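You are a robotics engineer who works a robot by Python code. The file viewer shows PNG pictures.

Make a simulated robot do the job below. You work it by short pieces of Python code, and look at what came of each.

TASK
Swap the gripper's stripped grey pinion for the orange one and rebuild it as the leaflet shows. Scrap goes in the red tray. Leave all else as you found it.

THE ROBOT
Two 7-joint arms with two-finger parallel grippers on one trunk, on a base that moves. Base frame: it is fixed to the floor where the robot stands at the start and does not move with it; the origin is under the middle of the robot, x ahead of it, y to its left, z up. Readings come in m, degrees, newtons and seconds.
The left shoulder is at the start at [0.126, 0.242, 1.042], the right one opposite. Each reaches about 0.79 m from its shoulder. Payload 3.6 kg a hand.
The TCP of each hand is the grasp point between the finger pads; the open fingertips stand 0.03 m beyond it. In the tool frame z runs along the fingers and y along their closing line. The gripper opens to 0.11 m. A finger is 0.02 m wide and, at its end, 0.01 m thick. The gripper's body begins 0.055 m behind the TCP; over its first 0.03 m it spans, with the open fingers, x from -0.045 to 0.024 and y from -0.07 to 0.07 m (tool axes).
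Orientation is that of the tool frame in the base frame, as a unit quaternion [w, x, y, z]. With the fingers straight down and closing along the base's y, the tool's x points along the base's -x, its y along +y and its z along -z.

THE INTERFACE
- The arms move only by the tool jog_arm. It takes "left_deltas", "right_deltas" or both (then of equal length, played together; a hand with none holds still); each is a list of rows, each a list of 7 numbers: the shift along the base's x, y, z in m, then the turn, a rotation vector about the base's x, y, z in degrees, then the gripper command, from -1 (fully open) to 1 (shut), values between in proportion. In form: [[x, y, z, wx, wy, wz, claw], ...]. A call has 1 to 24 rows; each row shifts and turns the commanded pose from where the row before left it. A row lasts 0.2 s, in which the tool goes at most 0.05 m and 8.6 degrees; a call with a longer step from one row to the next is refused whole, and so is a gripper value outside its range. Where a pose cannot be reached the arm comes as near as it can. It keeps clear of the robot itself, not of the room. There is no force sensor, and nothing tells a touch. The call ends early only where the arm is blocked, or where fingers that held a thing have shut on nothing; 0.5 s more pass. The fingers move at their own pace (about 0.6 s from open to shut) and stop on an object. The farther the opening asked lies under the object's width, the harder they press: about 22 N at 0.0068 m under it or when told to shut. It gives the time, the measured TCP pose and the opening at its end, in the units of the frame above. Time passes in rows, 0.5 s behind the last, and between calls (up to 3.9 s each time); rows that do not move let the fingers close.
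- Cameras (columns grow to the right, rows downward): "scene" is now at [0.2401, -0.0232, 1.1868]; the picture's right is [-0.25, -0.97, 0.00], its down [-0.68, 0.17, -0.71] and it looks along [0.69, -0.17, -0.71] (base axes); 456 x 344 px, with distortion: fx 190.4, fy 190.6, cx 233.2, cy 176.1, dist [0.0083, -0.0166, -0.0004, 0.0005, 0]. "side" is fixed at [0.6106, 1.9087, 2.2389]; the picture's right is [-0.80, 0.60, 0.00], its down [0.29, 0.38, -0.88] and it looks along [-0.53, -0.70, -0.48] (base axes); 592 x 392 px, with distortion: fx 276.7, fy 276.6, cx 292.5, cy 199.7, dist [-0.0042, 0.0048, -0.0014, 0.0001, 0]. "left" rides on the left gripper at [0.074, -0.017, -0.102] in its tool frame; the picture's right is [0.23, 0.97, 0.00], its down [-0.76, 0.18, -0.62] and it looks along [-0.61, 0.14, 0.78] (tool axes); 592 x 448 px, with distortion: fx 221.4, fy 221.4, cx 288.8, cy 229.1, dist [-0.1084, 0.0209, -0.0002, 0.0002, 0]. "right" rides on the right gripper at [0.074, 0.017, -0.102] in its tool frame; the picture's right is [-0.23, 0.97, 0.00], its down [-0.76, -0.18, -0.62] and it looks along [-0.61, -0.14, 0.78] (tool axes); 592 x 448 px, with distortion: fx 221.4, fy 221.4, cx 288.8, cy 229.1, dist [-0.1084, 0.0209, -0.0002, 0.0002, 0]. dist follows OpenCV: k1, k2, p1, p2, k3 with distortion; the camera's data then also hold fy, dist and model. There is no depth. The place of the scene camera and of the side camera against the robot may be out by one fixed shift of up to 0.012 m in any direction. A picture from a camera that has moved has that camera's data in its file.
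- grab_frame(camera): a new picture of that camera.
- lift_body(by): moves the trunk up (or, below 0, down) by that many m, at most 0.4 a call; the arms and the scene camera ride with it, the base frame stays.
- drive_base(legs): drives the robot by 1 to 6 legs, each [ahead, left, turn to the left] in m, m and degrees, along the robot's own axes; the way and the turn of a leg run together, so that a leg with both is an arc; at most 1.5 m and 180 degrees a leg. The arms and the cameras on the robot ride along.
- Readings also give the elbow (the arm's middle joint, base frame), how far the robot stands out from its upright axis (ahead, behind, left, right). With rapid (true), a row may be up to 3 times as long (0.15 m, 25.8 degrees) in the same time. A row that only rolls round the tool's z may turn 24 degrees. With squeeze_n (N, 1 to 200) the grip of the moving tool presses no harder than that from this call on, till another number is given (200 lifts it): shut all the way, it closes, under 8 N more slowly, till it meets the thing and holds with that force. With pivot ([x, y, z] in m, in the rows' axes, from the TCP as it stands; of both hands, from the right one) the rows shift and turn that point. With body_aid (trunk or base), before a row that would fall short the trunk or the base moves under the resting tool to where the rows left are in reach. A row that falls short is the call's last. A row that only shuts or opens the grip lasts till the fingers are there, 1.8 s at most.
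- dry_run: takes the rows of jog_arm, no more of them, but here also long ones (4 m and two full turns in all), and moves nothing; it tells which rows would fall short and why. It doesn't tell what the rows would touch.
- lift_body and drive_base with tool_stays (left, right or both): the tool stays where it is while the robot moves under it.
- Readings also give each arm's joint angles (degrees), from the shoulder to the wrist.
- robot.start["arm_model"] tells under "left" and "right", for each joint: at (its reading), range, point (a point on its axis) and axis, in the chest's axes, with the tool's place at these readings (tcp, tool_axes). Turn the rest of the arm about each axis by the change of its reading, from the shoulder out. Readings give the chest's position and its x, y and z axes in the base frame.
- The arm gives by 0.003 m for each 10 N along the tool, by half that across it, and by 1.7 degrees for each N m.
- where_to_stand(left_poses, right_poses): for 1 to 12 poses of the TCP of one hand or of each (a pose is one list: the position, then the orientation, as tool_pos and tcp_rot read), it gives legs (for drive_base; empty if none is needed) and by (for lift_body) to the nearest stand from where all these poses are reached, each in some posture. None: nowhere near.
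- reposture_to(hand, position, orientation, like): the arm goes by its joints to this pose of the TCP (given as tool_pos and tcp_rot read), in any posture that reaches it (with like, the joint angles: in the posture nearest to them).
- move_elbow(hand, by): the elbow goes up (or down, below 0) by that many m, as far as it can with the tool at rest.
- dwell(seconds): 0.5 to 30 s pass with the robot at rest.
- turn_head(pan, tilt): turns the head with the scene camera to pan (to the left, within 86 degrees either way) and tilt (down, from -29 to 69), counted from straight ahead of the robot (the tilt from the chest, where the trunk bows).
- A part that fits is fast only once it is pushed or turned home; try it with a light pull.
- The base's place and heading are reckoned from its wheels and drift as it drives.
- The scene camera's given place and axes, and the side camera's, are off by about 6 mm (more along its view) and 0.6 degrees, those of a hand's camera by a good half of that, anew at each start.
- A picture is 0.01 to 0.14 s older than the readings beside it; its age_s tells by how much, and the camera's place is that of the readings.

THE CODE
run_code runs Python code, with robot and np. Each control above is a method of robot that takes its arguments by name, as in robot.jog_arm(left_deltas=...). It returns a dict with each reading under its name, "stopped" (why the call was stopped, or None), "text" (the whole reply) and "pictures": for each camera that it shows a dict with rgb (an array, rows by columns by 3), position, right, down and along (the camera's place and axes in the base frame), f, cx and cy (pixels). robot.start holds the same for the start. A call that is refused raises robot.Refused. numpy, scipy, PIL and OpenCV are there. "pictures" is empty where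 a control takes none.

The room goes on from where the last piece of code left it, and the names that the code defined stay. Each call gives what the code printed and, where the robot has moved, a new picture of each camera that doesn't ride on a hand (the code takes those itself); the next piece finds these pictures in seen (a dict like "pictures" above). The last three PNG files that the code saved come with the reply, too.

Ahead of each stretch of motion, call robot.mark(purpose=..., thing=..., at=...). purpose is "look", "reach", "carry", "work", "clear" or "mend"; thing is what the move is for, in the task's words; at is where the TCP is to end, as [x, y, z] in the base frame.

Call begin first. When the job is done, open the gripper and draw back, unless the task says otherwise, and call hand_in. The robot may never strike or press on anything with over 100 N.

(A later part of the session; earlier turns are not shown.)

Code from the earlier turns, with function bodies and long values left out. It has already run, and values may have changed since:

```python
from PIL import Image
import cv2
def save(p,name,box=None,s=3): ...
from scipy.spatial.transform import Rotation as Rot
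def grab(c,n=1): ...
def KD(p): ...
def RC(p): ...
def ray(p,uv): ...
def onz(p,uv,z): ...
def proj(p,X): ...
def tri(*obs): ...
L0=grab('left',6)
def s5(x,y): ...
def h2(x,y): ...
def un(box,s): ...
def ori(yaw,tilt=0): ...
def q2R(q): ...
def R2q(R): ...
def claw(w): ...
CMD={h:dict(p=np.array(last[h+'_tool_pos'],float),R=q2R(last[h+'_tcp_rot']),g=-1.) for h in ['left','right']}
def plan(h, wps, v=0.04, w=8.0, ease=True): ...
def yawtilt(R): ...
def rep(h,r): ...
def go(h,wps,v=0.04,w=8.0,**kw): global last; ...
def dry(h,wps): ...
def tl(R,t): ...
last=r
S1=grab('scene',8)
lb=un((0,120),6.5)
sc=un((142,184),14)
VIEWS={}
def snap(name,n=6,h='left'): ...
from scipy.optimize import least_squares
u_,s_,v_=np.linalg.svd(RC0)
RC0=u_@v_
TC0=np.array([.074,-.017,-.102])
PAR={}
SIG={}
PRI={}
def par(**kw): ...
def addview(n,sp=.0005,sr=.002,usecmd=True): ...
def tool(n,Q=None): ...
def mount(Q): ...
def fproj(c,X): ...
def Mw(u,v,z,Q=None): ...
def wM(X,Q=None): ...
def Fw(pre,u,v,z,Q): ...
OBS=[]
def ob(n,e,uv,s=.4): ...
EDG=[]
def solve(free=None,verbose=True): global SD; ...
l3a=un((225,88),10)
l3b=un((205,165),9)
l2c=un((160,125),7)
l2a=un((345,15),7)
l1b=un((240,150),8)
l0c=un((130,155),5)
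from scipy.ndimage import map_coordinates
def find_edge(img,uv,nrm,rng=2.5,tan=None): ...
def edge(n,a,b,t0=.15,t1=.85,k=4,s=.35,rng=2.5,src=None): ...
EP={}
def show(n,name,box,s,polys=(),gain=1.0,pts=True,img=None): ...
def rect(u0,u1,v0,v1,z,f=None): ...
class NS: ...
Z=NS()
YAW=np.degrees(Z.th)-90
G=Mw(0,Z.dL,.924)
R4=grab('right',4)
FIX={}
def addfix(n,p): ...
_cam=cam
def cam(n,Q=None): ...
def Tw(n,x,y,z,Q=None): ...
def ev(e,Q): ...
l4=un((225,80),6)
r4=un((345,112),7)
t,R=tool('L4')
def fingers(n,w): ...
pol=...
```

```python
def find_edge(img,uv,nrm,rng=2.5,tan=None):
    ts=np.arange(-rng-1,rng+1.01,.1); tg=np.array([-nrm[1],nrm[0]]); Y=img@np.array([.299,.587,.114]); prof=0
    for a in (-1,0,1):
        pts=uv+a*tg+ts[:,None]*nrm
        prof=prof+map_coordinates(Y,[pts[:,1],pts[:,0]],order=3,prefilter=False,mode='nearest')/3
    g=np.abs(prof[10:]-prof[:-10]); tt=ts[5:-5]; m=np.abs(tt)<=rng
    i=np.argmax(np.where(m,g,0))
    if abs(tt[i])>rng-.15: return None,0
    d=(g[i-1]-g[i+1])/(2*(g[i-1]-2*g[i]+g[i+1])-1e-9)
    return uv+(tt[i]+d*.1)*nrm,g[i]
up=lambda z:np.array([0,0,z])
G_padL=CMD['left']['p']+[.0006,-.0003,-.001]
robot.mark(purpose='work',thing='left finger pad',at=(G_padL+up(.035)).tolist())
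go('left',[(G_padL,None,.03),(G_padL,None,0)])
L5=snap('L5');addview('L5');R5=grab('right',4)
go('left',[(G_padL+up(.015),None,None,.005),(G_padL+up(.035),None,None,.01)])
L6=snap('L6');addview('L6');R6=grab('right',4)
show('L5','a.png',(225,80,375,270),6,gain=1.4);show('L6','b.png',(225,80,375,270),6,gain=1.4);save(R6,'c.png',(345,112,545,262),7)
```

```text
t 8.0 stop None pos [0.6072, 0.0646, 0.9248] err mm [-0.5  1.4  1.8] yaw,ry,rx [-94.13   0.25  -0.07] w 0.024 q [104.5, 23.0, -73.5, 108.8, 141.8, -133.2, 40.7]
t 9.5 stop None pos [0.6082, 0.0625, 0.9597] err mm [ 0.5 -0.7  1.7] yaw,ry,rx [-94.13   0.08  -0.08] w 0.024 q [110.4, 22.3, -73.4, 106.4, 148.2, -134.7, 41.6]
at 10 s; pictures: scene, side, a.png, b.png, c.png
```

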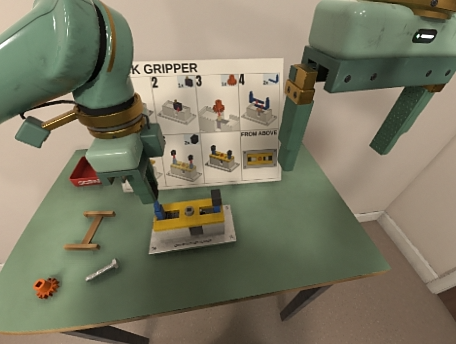

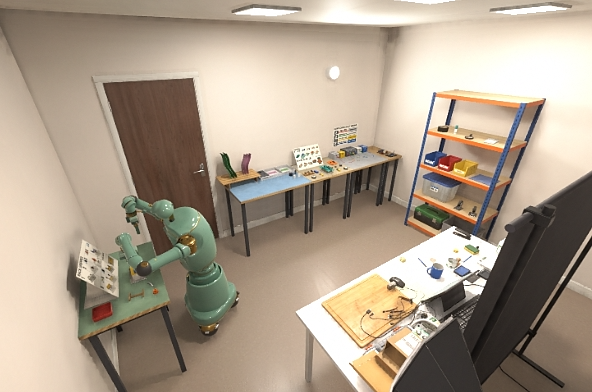

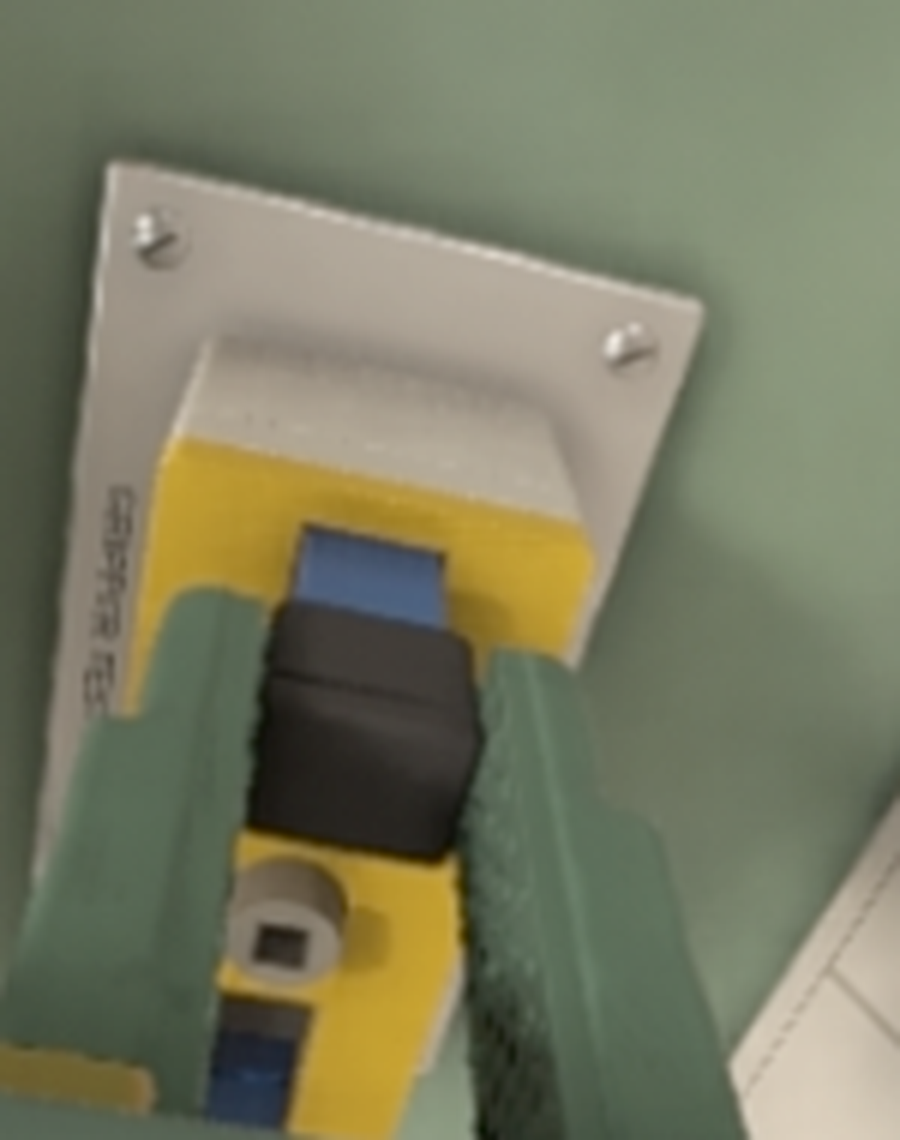

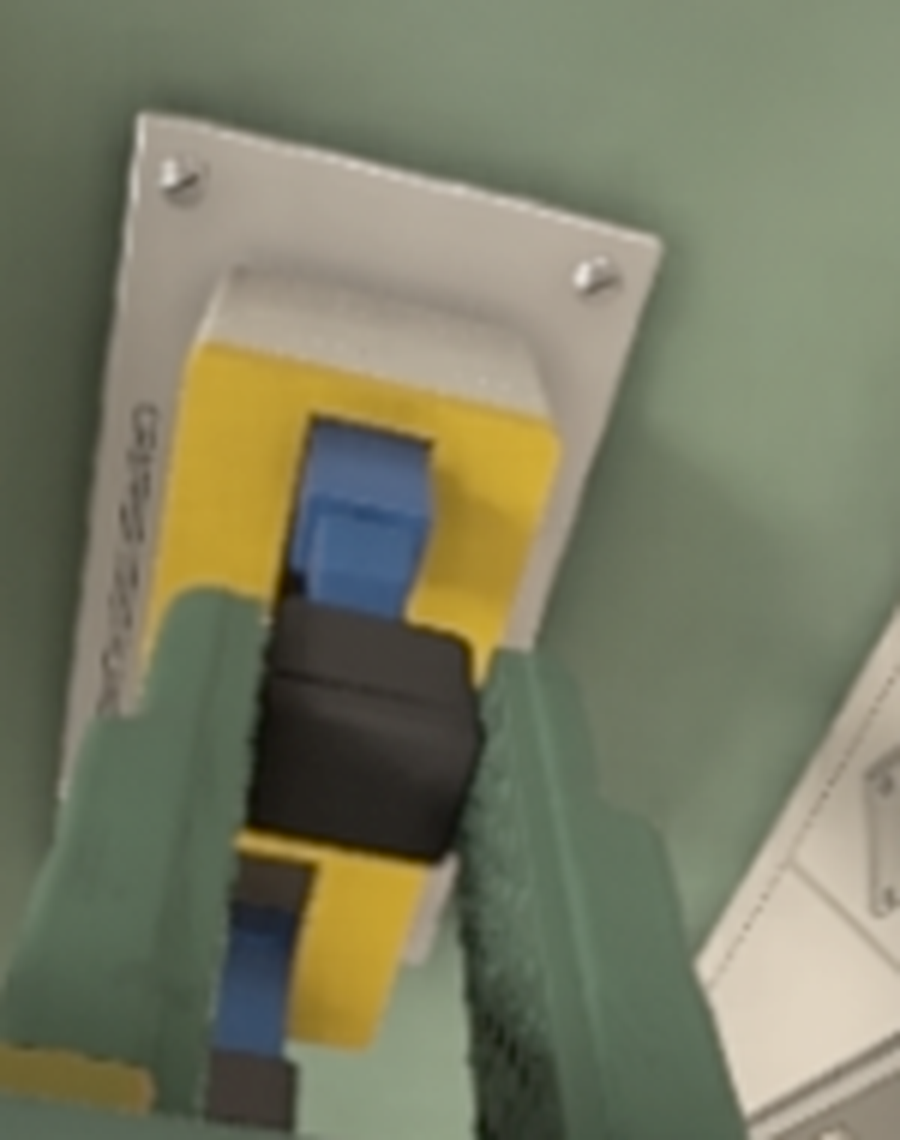

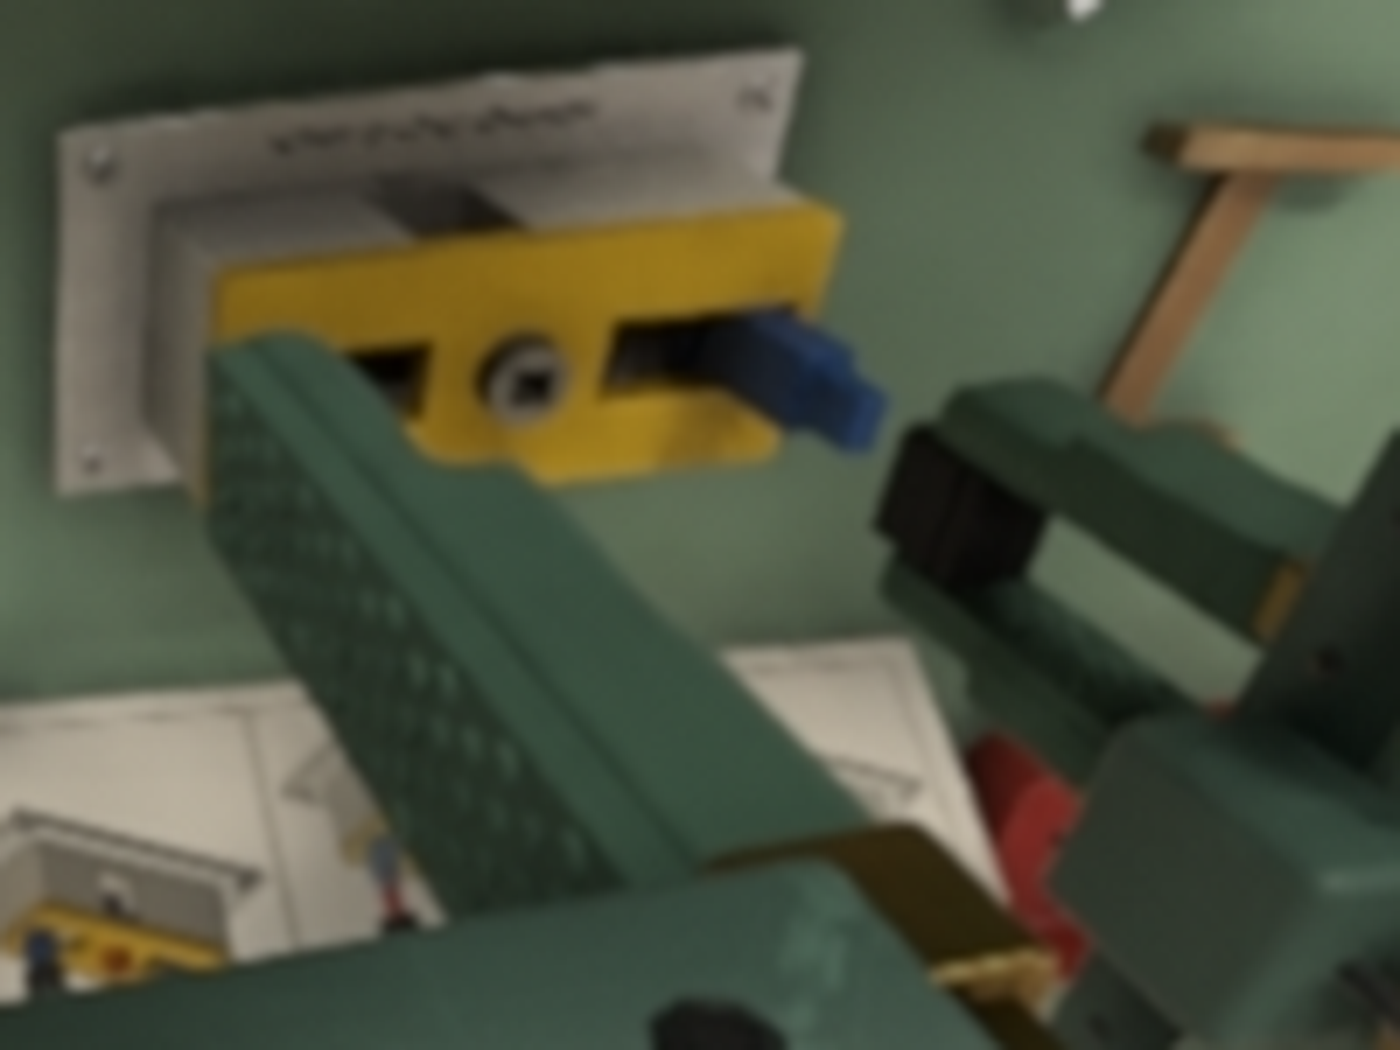

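```python
par(tz=.802)
ob('L1',"F('H',-Hu,-Hv,tz)",l1b(308,377),.6);ob('L2',"F('H',-Hu,-Hv,tz)",l2a(120,755),.6);ob('L1',"F('H',Hu2,-Hv,tz)",l1b(159,668),.6);ob('L1',"F('H',Hu2,Hv,tz)",l1b(434,760),.6);ob('L2',"F('H',Hu2,Hv,tz)",l2a(476,1068),.6);ob('L2',"F('H',Hu2,-Hv,tz)",l2a(152,1143),.6);ob('L1',"F('H',-Hu,Hv,tz)",l1b(606,494),.6)
EDG[:]=[e for e in EDG if 'dL' not in e[5] and 'cu' not in e[5]]
for n in ['L3','L4']:
    edge(n,'M(-du,dL-dv,dz)','M(-du,dL+dv,dz)',.2,.8,3);edge(n,'M(du,dL-dv,dz)','M(du,dL+dv,dz)',.2,.8,3)
edge('L4','M(-du,dL-dv,dz)','M(du,dL-dv,dz)',.2,.8,3);edge('L2','M(-du,dL-dv,dz)','M(du,dL-dv,dz)',.2,.8,3)
def plate(n,a=.02,b=.03):
    edge(n,'M(-pu,pv,pz)','M(pu,pv,pz)');edge(n,'M(-pu,pv,pz)',f'M(-pu,{a},pz)');edge(n,'M(pu,pv,pz)',f'M(pu,{b},pz)')
for n in ['L5','L6']: plate(n)
ob('L5','M(0,0,hz)',l4(281,946));ob('L5','M(-su,s1,cz)',l4(302,523));ob('L5','M(su,s1,cz)',l4(449,554));ob('L6','M(-su,s1,cz)',l4(309,413));ob('L6','M(su,s1,cz)',l4(437,440));ob('L6','M(su,-s0,cz)',l4(319,867));ob('L6','M(cu,-cv,cz)',l4(375,1053),.6)
solve()
for n in ['L3','L4','L5','L6']: print(n,wM(tool(n)[0]),(tool(n)[0]-VIEWS[n]['cmd'][0])*1e3,yawtilt(tool(n)[1]))
T_padL=np.array([.68,.135,G_padL[2]-(Z.dz0-Z.tz)]);print(T_padL)
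robot.mark(purpose='carry',thing='left finger pad',at=T_padL.tolist())
go('left',[((.64,.11,.945),),((.675,.133,.89),),(T_padL+up(.02),),(T_padL+up(.005),None,None,.01)],v=.035)
L7=snap('L7');addview('L7');R7=grab('right',4)
show('L7','a.png',(130,20,450,280),4,gain=1.2);save(R7,'b.png',(345,112,545,262),7)
```

```text
mx=0.5(0.6) my=2.3(0.3) mz=2.1(1.1) ma=3.9(1.3) mb=3.6(2.7) mc=-3.3(2.2) L1_x=-0.1(0.5) L1_y=-0.0(0.4) L1_z=0.2(0.4) L2_x=0.2(0.4) L2_y=0.4(0.4) L2_z=-0.1(0.4) L3_x=-0.0(0.3) L3_y=-0.3(0.3) L3_z=-0.5(0.4) cx=603.0(0.3) cy=7.7(0.7) th=-75.8(2.5) pu=47.2(0.3) pv=89.2(0.4) pz=806.7(1.6) cu=28.6(0.3) cv=67.2(0.4) cz=863.2(1.4) hz=872.6(1.4) su=9.5(0.1) s0=20.1(0.2) s1=62.7(0.3) du=11.9(0.1) dv=8.7(0.2) dz=909.8(1.3) dz0=889.0(1.9) dL=56.0(0.5) dR=-56.0(0.8) ox=538.0(1.0) oy=274.1(1.4) oz=828.6(3.0) oth=600.0(500.0) ob_=4.0(20.0) Hx=645.9(1.7) Hy=225.2(0.8) Hth=-203.1(5.0) Hu=43.5(0.5) Hu2=36.0(0.5) Hv=33.6(0.4) Hz=814.8(2.9) fx=9.7(0.1) fz=29.7(0.9) fw=0.7(0.2) L4_x=-0.6(0.3) L4_y=0.1(0.3) L4_z=0.3(0.4) R_x=4.7(3.2) R_y=2.4(2.9) R_z=-0.9(2.7) S_x=-3.8(3.6) S_y=-0.8(3.4) S_z=1.7(2.9) cz0=854.6(1.8) L5_x=0.1(0.3) L5_y=0.2(0.3) L5_z=-0.2(0.4) L6_x=0.3(0.3) L6_y=-0.4(0.3) L6_z=0.3(0.4) tz=802.1(3.0)
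  out L1 M(0,0,hz) [0.67 0.82]
  out L6 M(su,-s0,cz) [ 0.89 -0.1 ]
  outE L4 M(du,dL-dv,dz)-M(du,dL+dv,dz) [-0.3  -0.04  1.96]
L3 [-0.0023  0.0526  0.9659] [-0.3608  1.3418 -0.0773] [-94.0388  -0.0062  -0.0772]
L4 [-0.0008  0.0566  0.9248] [-0.6239  0.6922  0.7904] [-94.093   -0.0452  -0.005 ]
L5 [0.0001 0.0569 0.9239] [-0.2575  1.2065  0.9013] [-94.1483   0.1425  -0.0437]
L6 [0.0011 0.0549 0.9593] [ 0.55   -0.8853  1.3114] [-94.1492   0.0258  -0.079 ]
[0.68   0.135  0.8361]
t 11.4 stop None pos [0.678, 0.1351, 0.8442] err mm [-2.   0.1  3.1] yaw,ry,rx [-94.13   0.08  -0.08] w 0.024 q [89.5, 29.9, -67.4, 99.5, 125.7, -133.3, 19.7]
at 11 s; pictures: scene, side, a.png, b.png
```

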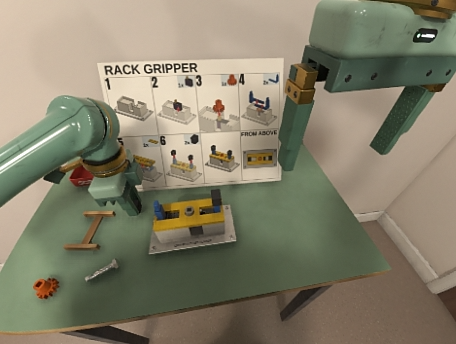

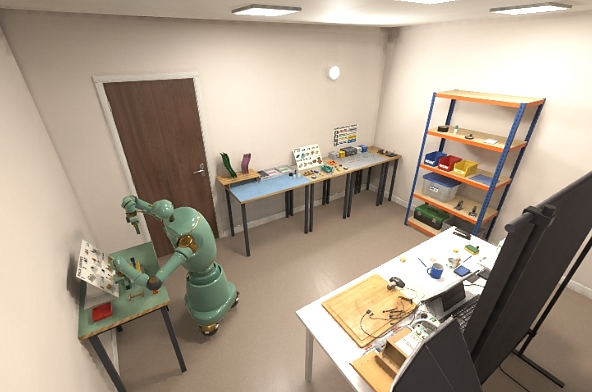

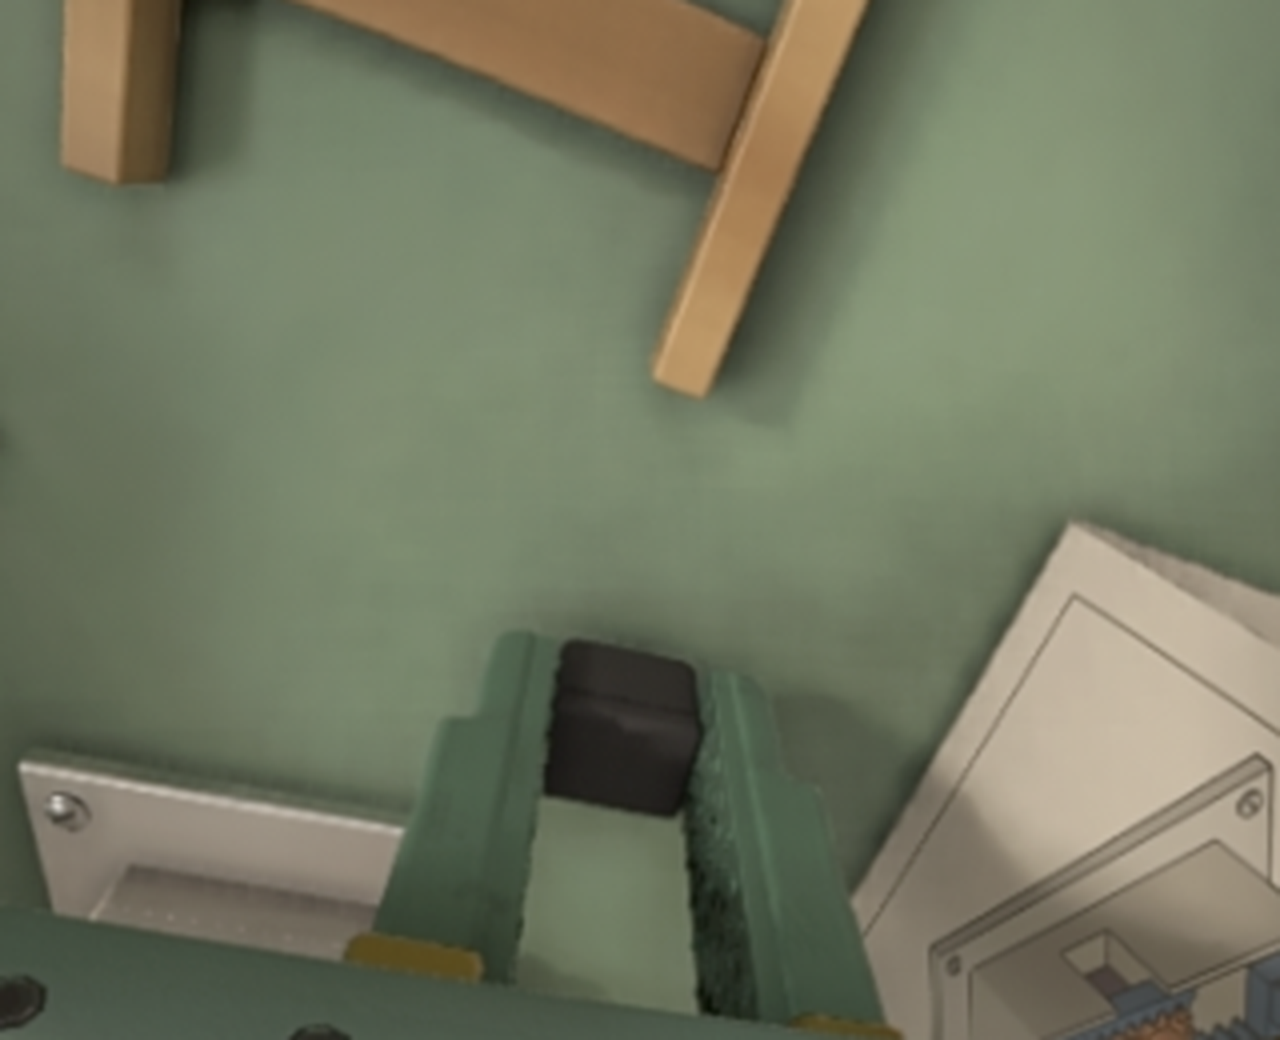

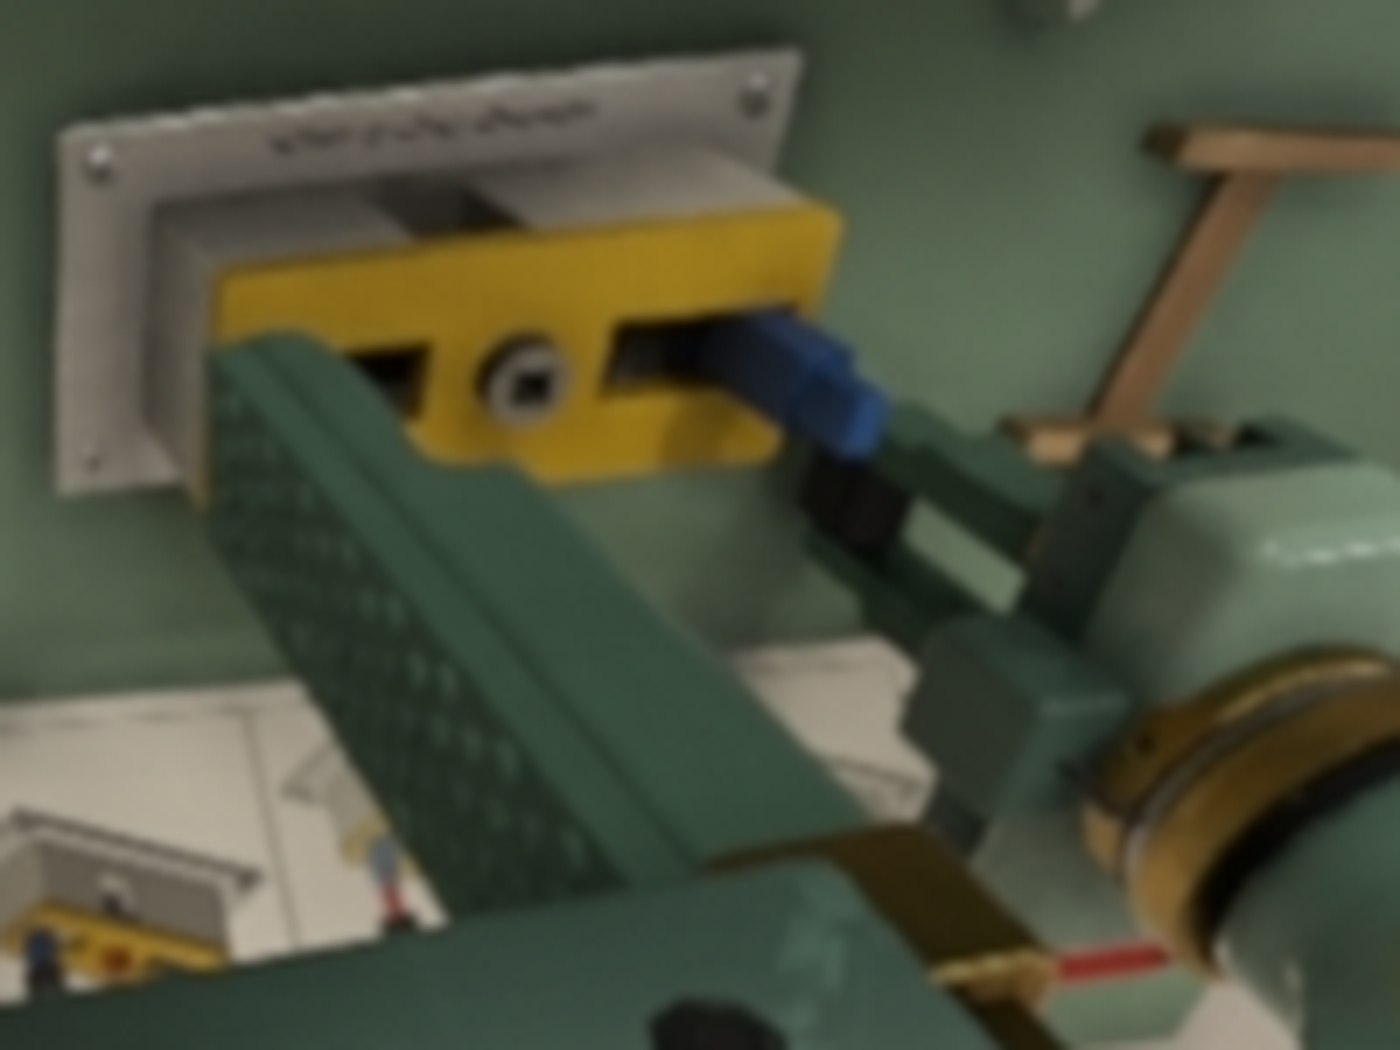

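```python
for n in ['L2','L3','L4','L5','L6','L7']: addview(n,usecmd=False)
l7=un((130,20),4)
ob('L7',"F('H',-Hu,-Hv,Hz)",l7(60,165),.6);ob('L7',"F('H',-Hu2,-Hv,Hz)",l7(119,183),.6);ob('L7',"F('H',-Hu2,-Hv,tz)",l7(167,181),.6);ob('L7',"F('H',Hu2,-Hv,Hz)",l7(652,376),.6);ob('L7',"F('H',Hu,-Hv,Hz)",l7(707,399),.6)
ob('L7','M(-pu,pv,pz)',l7(19,765),.5);ob('L7','M(-pu,pv,tz)',l7(29,751),.8)
l3=un((0,0),2.4)
ob('L3',"F('H',Hu,-Hv,Hz)",l3(943,54),.8)
solve()
edge('L7','M(-pu,pv,pz)','M(pu,pv,pz)',.1,.6,4,rng=1.5)
solve(verbose=False)
print(tool('L7')[0],L7['position']-CMD['left']['R'].apply(TC0),Z.tz,Z.dz0, 'gap',tool('L7')[0][2]-(tool('L5')[0][2]-Z.dz0)-Z.tz)
print(robot.grab_frame(camera='left').keys()); print(last['text'])
```

```text
mx=-0.0(0.5) my=2.3(0.3) mz=2.2(1.1) ma=4.2(1.3) mb=0.9(2.3) mc=-2.9(2.0) L1_x=-0.2(0.5) L1_y=0.2(0.4) L1_z=0.5(0.5) L2_x=0.4(0.4) L2_y=0.4(0.4) L2_z=-0.1(0.4) L3_x=0.1(0.3) L3_y=-0.8(0.4) L3_z=-0.3(0.4) cx=603.1(0.3) cy=7.7(0.5) th=-74.4(2.4) pu=47.4(0.2) pv=89.4(0.3) pz=805.9(1.3) cu=28.7(0.2) cv=67.3(0.3) cz=862.6(1.2) hz=872.1(1.2) su=9.5(0.1) s0=20.1(0.2) s1=62.7(0.3) du=11.9(0.1) dv=8.7(0.2) dz=909.4(1.2) dz0=888.6(1.8) dL=56.0(0.4) dR=-55.8(0.8) ox=537.7(0.9) oy=274.6(1.2) oz=828.4(2.7) oth=600.0(500.0) ob_=4.0(20.0) Hx=646.4(0.5) Hy=226.0(0.5) Hth=-204.9(3.5) Hu=43.6(0.3) Hu2=35.8(0.2) Hv=33.7(0.2) Hz=813.1(1.3) fx=9.6(0.1) fz=29.7(0.9) fw=0.7(0.2) L4_x=-0.5(0.3) L4_y=0.3(0.3) L4_z=0.2(0.3) R_x=4.7(3.1) R_y=2.1(2.8) R_z=-0.5(2.7) S_x=-4.0(3.6) S_y=-0.8(3.4) S_z=2.0(2.9) cz0=854.0(1.6) L5_x=0.3(0.3) L5_y=0.2(0.3) L5_z=-0.4(0.4) L6_x=0.3(0.3) L6_y=0.0(0.3) L6_z=0.1(0.4) tz=800.6(1.4) L7_x=-0.3(0.4) L7_y=-0.4(0.4) L7_z=-0.1(0.4)
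  out L1 M(0,0,hz) [0.52 0.84]
  out L6 M(su,-s0,cz) [ 0.88 -0.17]
  outE L4 M(du,dL-dv,dz)-M(du,dL+dv,dz) [-0.33 -0.08  1.92]
[0.6778 0.1344 0.8439] [0.6776 0.1348 0.8434] 0.8004615296775672 0.8881246252910063 gap 0.007350850279994048
dict_keys(['stopped', 'text', 'taken', 'pictures'])
time: 11.4
left_tool_pos: [0.678, 0.1351, 0.8442]
left_tcp_rot: [0.0, 0.732, 0.681, -0.001]
left_width: 0.024
left_joint angles: [89.5, 29.9, -67.4, 99.5, 125.7, -133.3, 19.7]
left_elbow: [0.5295, 0.3753, 0.9676]
right_tool_pos: [0.5054, -0.1755, 1.0798]
right_tcp_rot: [0.0, -0.002, 1.0, 0.0]
right_width: 0.1099
right_joint angles: [137.8, 45.7, -75.3, 122.4, -102.0, 136.1, -145.5]
right_elbow: [0.4619, -0.4427, 1.1694]
left joints allow a turn about the tool's z of: [210.0, -200.0]
trunk travel left (down, up): [-0.162, 0.602]
robot x, y, heading: [0.1311, 0.0009, 0.3]
stands out: [0.603, 0.278, 0.446, 0.513]
chest position: [0.2427, 0.0003, 1.048]
chest axes: [[0.9542, 0.0031, -0.2993], [-0.0032, 1.0, 0.0001], [0.2993, 0.0009, 0.9542]]
head pan, tilt: [-14.2, 44.9]
at 11 s; pictures: none, as the robot has not moved
```

```python
T_padL=CMD['left']['p']-up(.0078)
robot.mark(purpose='carry',thing='left finger pad',at=[.678,.135,.836])
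go('left',[(T_padL,None,None,.004)])
L8=snap('L8');addview('L8',usecmd=False)
print(L8['T0'][0])
show('L8','a.png',(130,20,450,280),4,gain=1.2)
```

```text
t 12.1 stop None pos [0.6784, 0.136, 0.8365] err mm [-1.6  1.   3.2] yaw,ry,rx [-94.13   0.09  -0.24] w 0.024 q [88.1, 29.8, -67.2, 99.5, 124.1, -132.6, 18.8]
[0.6789 0.1351 0.8359]
at 12 s; pictures: scene, side, a.png
```

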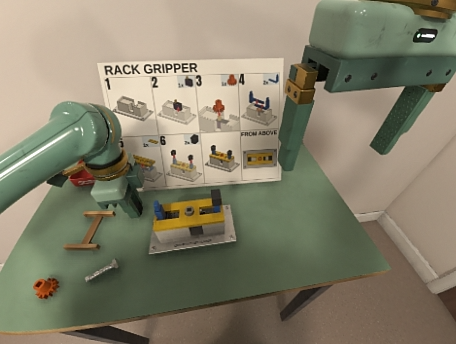

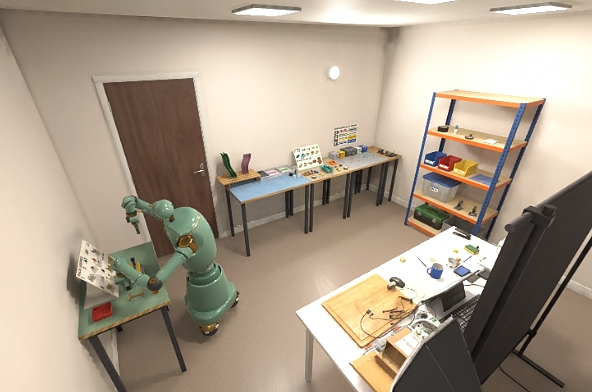

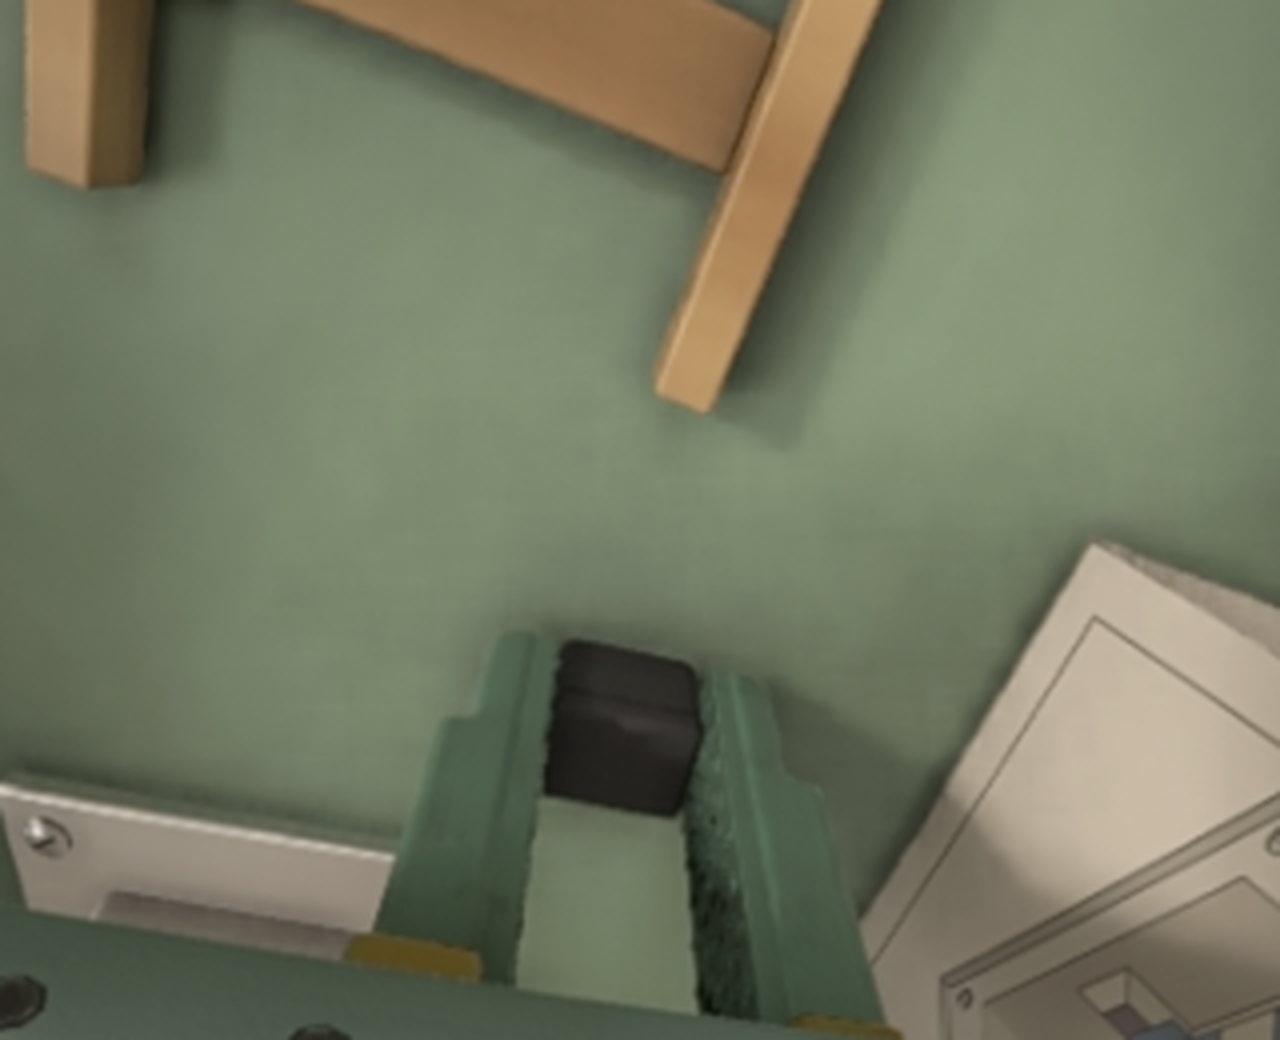

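```python
def resync(h='left',pos=None):
    # treat the present true pose as the commanded one for planning relative steps
    CMD[h]['p']=np.array(pos if pos is not None else last[h+'_tool_pos'],float)
robot.mark(purpose='clear',thing='left finger pad',at=[.678,.135,.88])
go('left',[(T_padL,None,.036)])
L9=snap('L9');addview('L9',usecmd=False)
show('L9','a.png',(130,20,450,280),4,gain=1.2)
G=Mw(0,-.056,.924)
wp=[(T_padL+up(.04),),((.66,.10,.94),),(Mw(0,0,.96),),(G+up(.03),),(G,None,None,.015)]
dry('left',wp)
print(L9['T0'][0])
```

```text
t 12.7 stop None pos [0.6792, 0.1358, 0.8358] err mm [-0.8  0.8  2.5] yaw,ry,rx [-94.05   0.25  -0.23] w 0.0357 q [88.1, 29.7, -67.1, 99.2, 124.0, -132.6, 18.7]
every row is in reach
[0.6792 0.1356 0.8352]
at 13 s; pictures: scene, side, a.png
```

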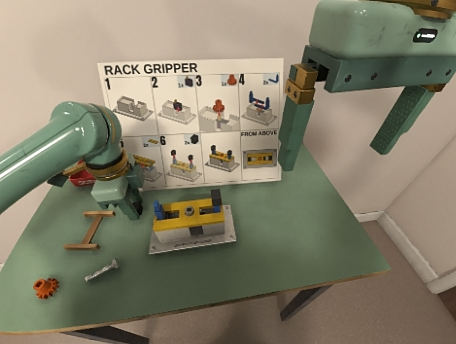

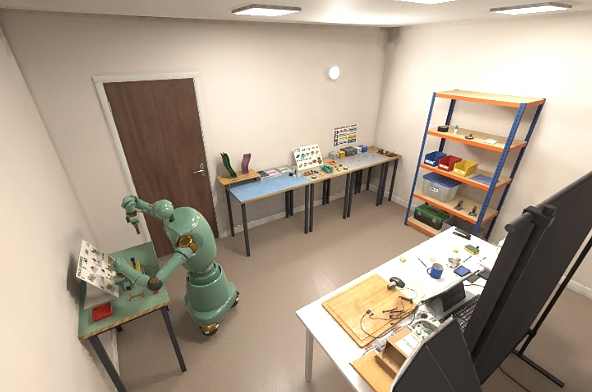

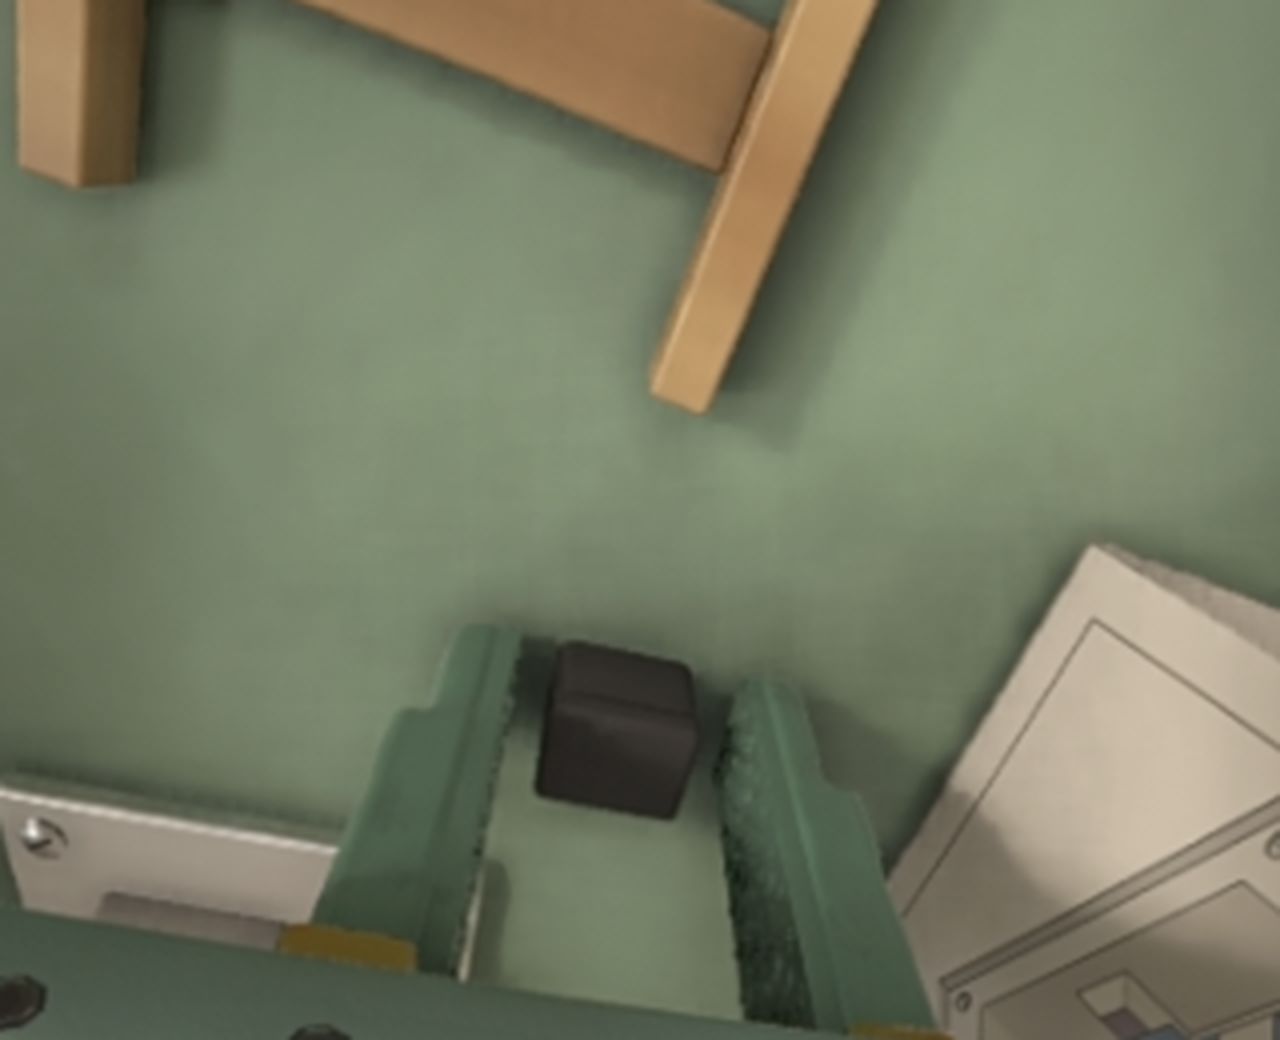

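```python
robot.mark(purpose='reach',thing='right finger pad',at=G.tolist())
go('left',[(T_padL+up(.04),),((.66,.105,.935),),(Mw(0.015,0.01,.96),),(G+up(.03),),(G+up(.006),None,None,.012),(G-up(.001),None,.034)])
L10=snap('L10');addview('L10',usecmd=False);R10=grab('right',4)
print(wM(tool('L10')[0]))
pol=[rect(-Z.du,Z.du,-.056-Z.dv,-.056+Z.dv,Z.dz),rect(-Z.pu,Z.pu,-Z.pv,Z.pv,Z.pz),rect(-Z.cu,Z.cu,-Z.cv,Z.cv,Z.cz)]
show('L10','a.png',(205,0,395,260),5,pol,gain=1.3);show('L10','b.png',(225,80,375,270),6,gain=1.4)
```

```text
t 15.3 stop None pos [0.5996, -0.0485, 0.924] err mm [ 0.6 -0.1  1. ] yaw,ry,rx [-94.05   0.25  -0.23] w 0.0357 q [108.3, 3.5, -78.1, 93.8, 137.1, -127.1, 41.5]
[ 0.0004 -0.0555  0.923 ]
at 15 s; pictures: scene, side, a.png, b.png
```

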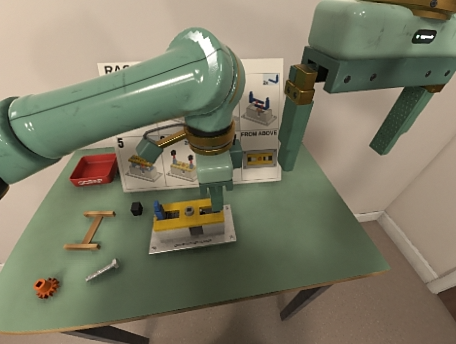

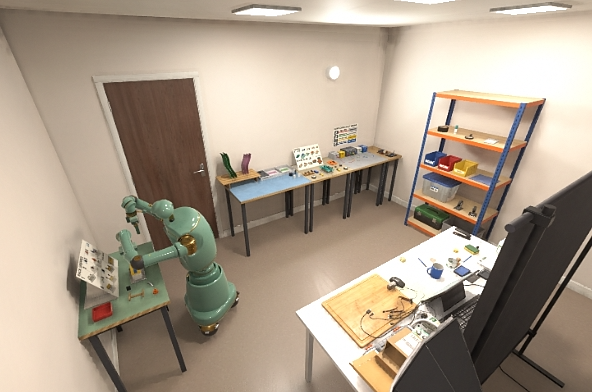

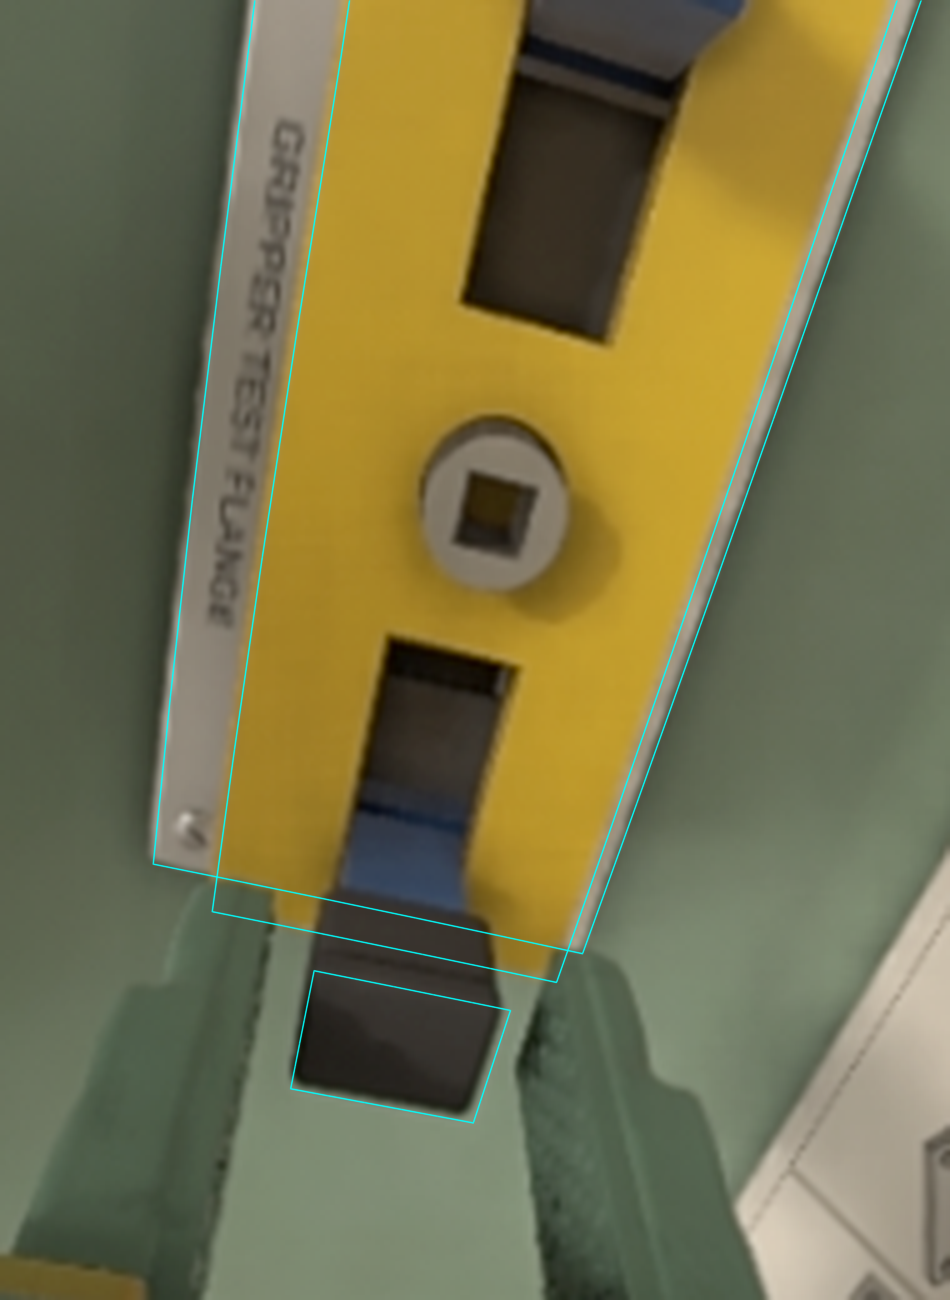

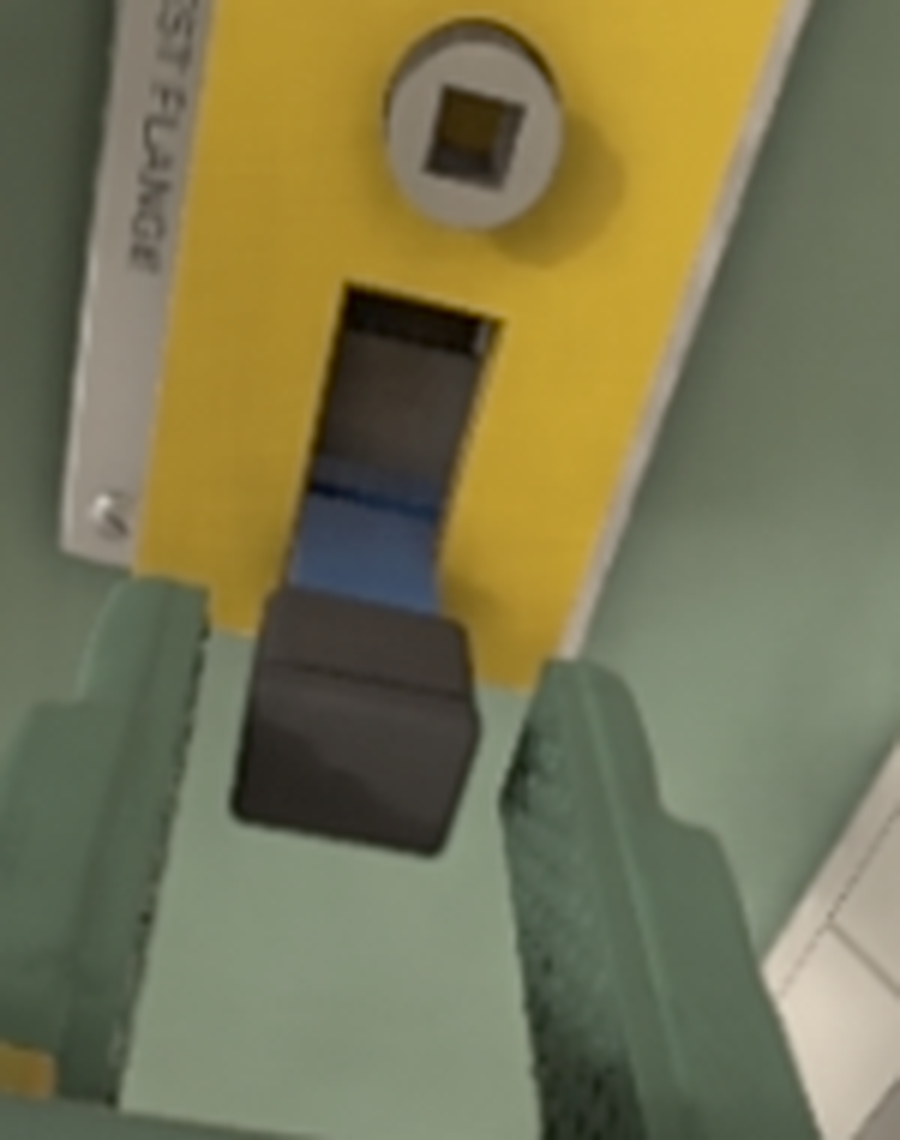

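```python
l10=un((205,0),5)
ob('L10','M(0,0,hz)',l4(474,139));ob('L10','M(-su,-s0,cz)',l4(345,280));ob('L10','M(su,-s0,cz)',l4(509,319));ob('L10','M(-su,s0,cz)',l10(459,303));ob('L10','M(su,s0,cz)',l10(612,348));ob('L10','M(-pu,-pv,pz)',l4(60,551))
solve(verbose=False)
edge('L10','M(-pu,-pv,pz)','M(-pu,pv,pz)',.05,.8,6,rng=1.5);edge('L10','M(pu,-pv,pz)','M(pu,pv,pz)',.05,.8,6,rng=1.5)
edge('L10','M(-du,dR-dv,dz)','M(-du,dR+dv,dz)',.2,.8,3);edge('L10','M(du,dR-dv,dz)','M(du,dR+dv,dz)',.2,.8,3);edge('L10','M(-du,dR-dv,dz)','M(du,dR-dv,dz)',.2,.8,3)
ob('L10','M(-du,dR+dv,dz0)',l4(270,585),1);ob('L10','M(du,dR+dv,dz0)',l4(465,620),1)
solve(); print(wM(tool('L10')[0]),yawtilt(tool('L10')[1]))
c=cam('L10');B=[wM(onz(c,l4(*q),Z.hz)) for q in [(441,83),(528,103),(502,192),(421,172)]];print(np.array(B))
G_padR=CMD['left']['p']+[-.0006,.0004,0]
robot.mark(purpose='work',thing='right finger pad',at=(G_padR+up(.035)).tolist())
go('left',[(G_padR,None,.03),(G_padR,None,0)])
L11=snap('L11');addview('L11',usecmd=False);R11=grab('right',4)
go('left',[(G_padR+up(.015),None,None,.005),(G_padR+up(.035),None,None,.01)])
L12=snap('L12');addview('L12',usecmd=False)
show('L11','a.png',(225,80,375,270),6,gain=1.4);show('L12','b.png',(225,80,375,270),6,gain=1.4)
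```

```text
mx=0.1(0.5) my=2.2(0.3) mz=2.2(1.1) ma=4.8(1.2) mb=1.1(2.1) mc=-3.4(1.9) L1_x=-0.3(0.4) L1_y=0.2(0.4) L1_z=0.5(0.4) L2_x=0.2(0.4) L2_y=0.3(0.4) L2_z=-0.2(0.4) L3_x=0.1(0.3) L3_y=-0.7(0.3) L3_z=-0.4(0.4) cx=603.0(0.3) cy=7.6(0.4) th=-75.8(2.1) pu=47.5(0.1) pv=89.6(0.3) pz=805.2(1.2) cu=28.7(0.2) cv=67.4(0.3) cz=862.3(1.2) hz=871.8(1.2) su=9.6(0.1) s0=20.1(0.1) s1=62.8(0.2) du=11.9(0.1) dv=8.7(0.2) dz=909.0(1.2) dz0=887.3(1.7) dL=55.9(0.4) dR=-55.9(0.5) ox=537.7(0.8) oy=274.7(1.2) oz=828.3(2.7) oth=600.0(500.0) ob_=4.0(20.0) Hx=646.4(0.5) Hy=226.0(0.5) Hth=-205.3(3.4) Hu=43.7(0.2) Hu2=35.9(0.2) Hv=33.8(0.2) Hz=813.1(1.3) fx=9.6(0.1) fz=29.7(0.9) fw=0.7(0.2) L4_x=-0.6(0.2) L4_y=0.3(0.3) L4_z=0.1(0.3) R_x=4.2(3.1) R_y=2.1(2.8) R_z=-0.2(2.6) S_x=-4.2(3.6) S_y=-0.8(3.4) S_z=2.3(2.9) cz0=853.6(1.6) L5_x=0.2(0.3) L5_y=0.3(0.3) L5_z=-0.5(0.4) L6_x=0.2(0.3) L6_y=0.1(0.3) L6_z=0.1(0.4) tz=800.5(1.4) L7_x=-0.3(0.4) L7_y=-0.6(0.4) L7_z=0.1(0.4) L8_x=-0.0(0.5) L8_y=0.0(0.5) L8_z=-0.0(0.5) L9_x=0.0(0.5) L9_y=-0.0(0.5) L9_z=0.0(0.5) L10_x=0.4(0.3) L10_y=-0.2(0.4) L10_z=0.2(0.3)
  out L1 M(0,0,hz) [0.49 0.91]
  out L6 M(su,-s0,cz) [ 0.92 -0.23]
  out L7 M(-pu,pv,pz) [-0.08 -1.18]
  out L10 M(0,0,hz) [ 0.37 -1.34]
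  outE L3 M(-du,dL-dv,dz)-M(-du,dL+dv,dz) [ 0.17 -0.33 -0.76]
  outE L4 M(du,dL-dv,dz)-M(du,dL+dv,dz) [-0.26 -0.01  1.99]
[ 0.0011 -0.0558  0.9232] [-93.9373   0.1642  -0.1882]
[[-0.0046  0.0035  0.8718]
 [ 0.0044  0.0038  0.8718]
 [ 0.0042 -0.0051  0.8718]
 [-0.0045 -0.0052  0.8718]]
t 16.3 stop None pos [0.5975, -0.0469, 0.9233] err mm [-0.9  1.1  0.3] yaw,ry,rx [-94.05   0.25  -0.07] w 0.0236 q [108.4, 3.6, -78.1, 93.9, 137.3, -127.1, 41.7]
t 17.7 stop None pos [0.5985, -0.0466, 0.9574] err mm [ 0.1  1.4 -0.6] yaw,ry,rx [-94.05   0.33  -0.15] w 0.0236 q [113.1, 3.3, -76.9, 92.2, 143.2, -129.3, 42.6]
at 18 s; pictures: scene, side, a.png, b.png
```

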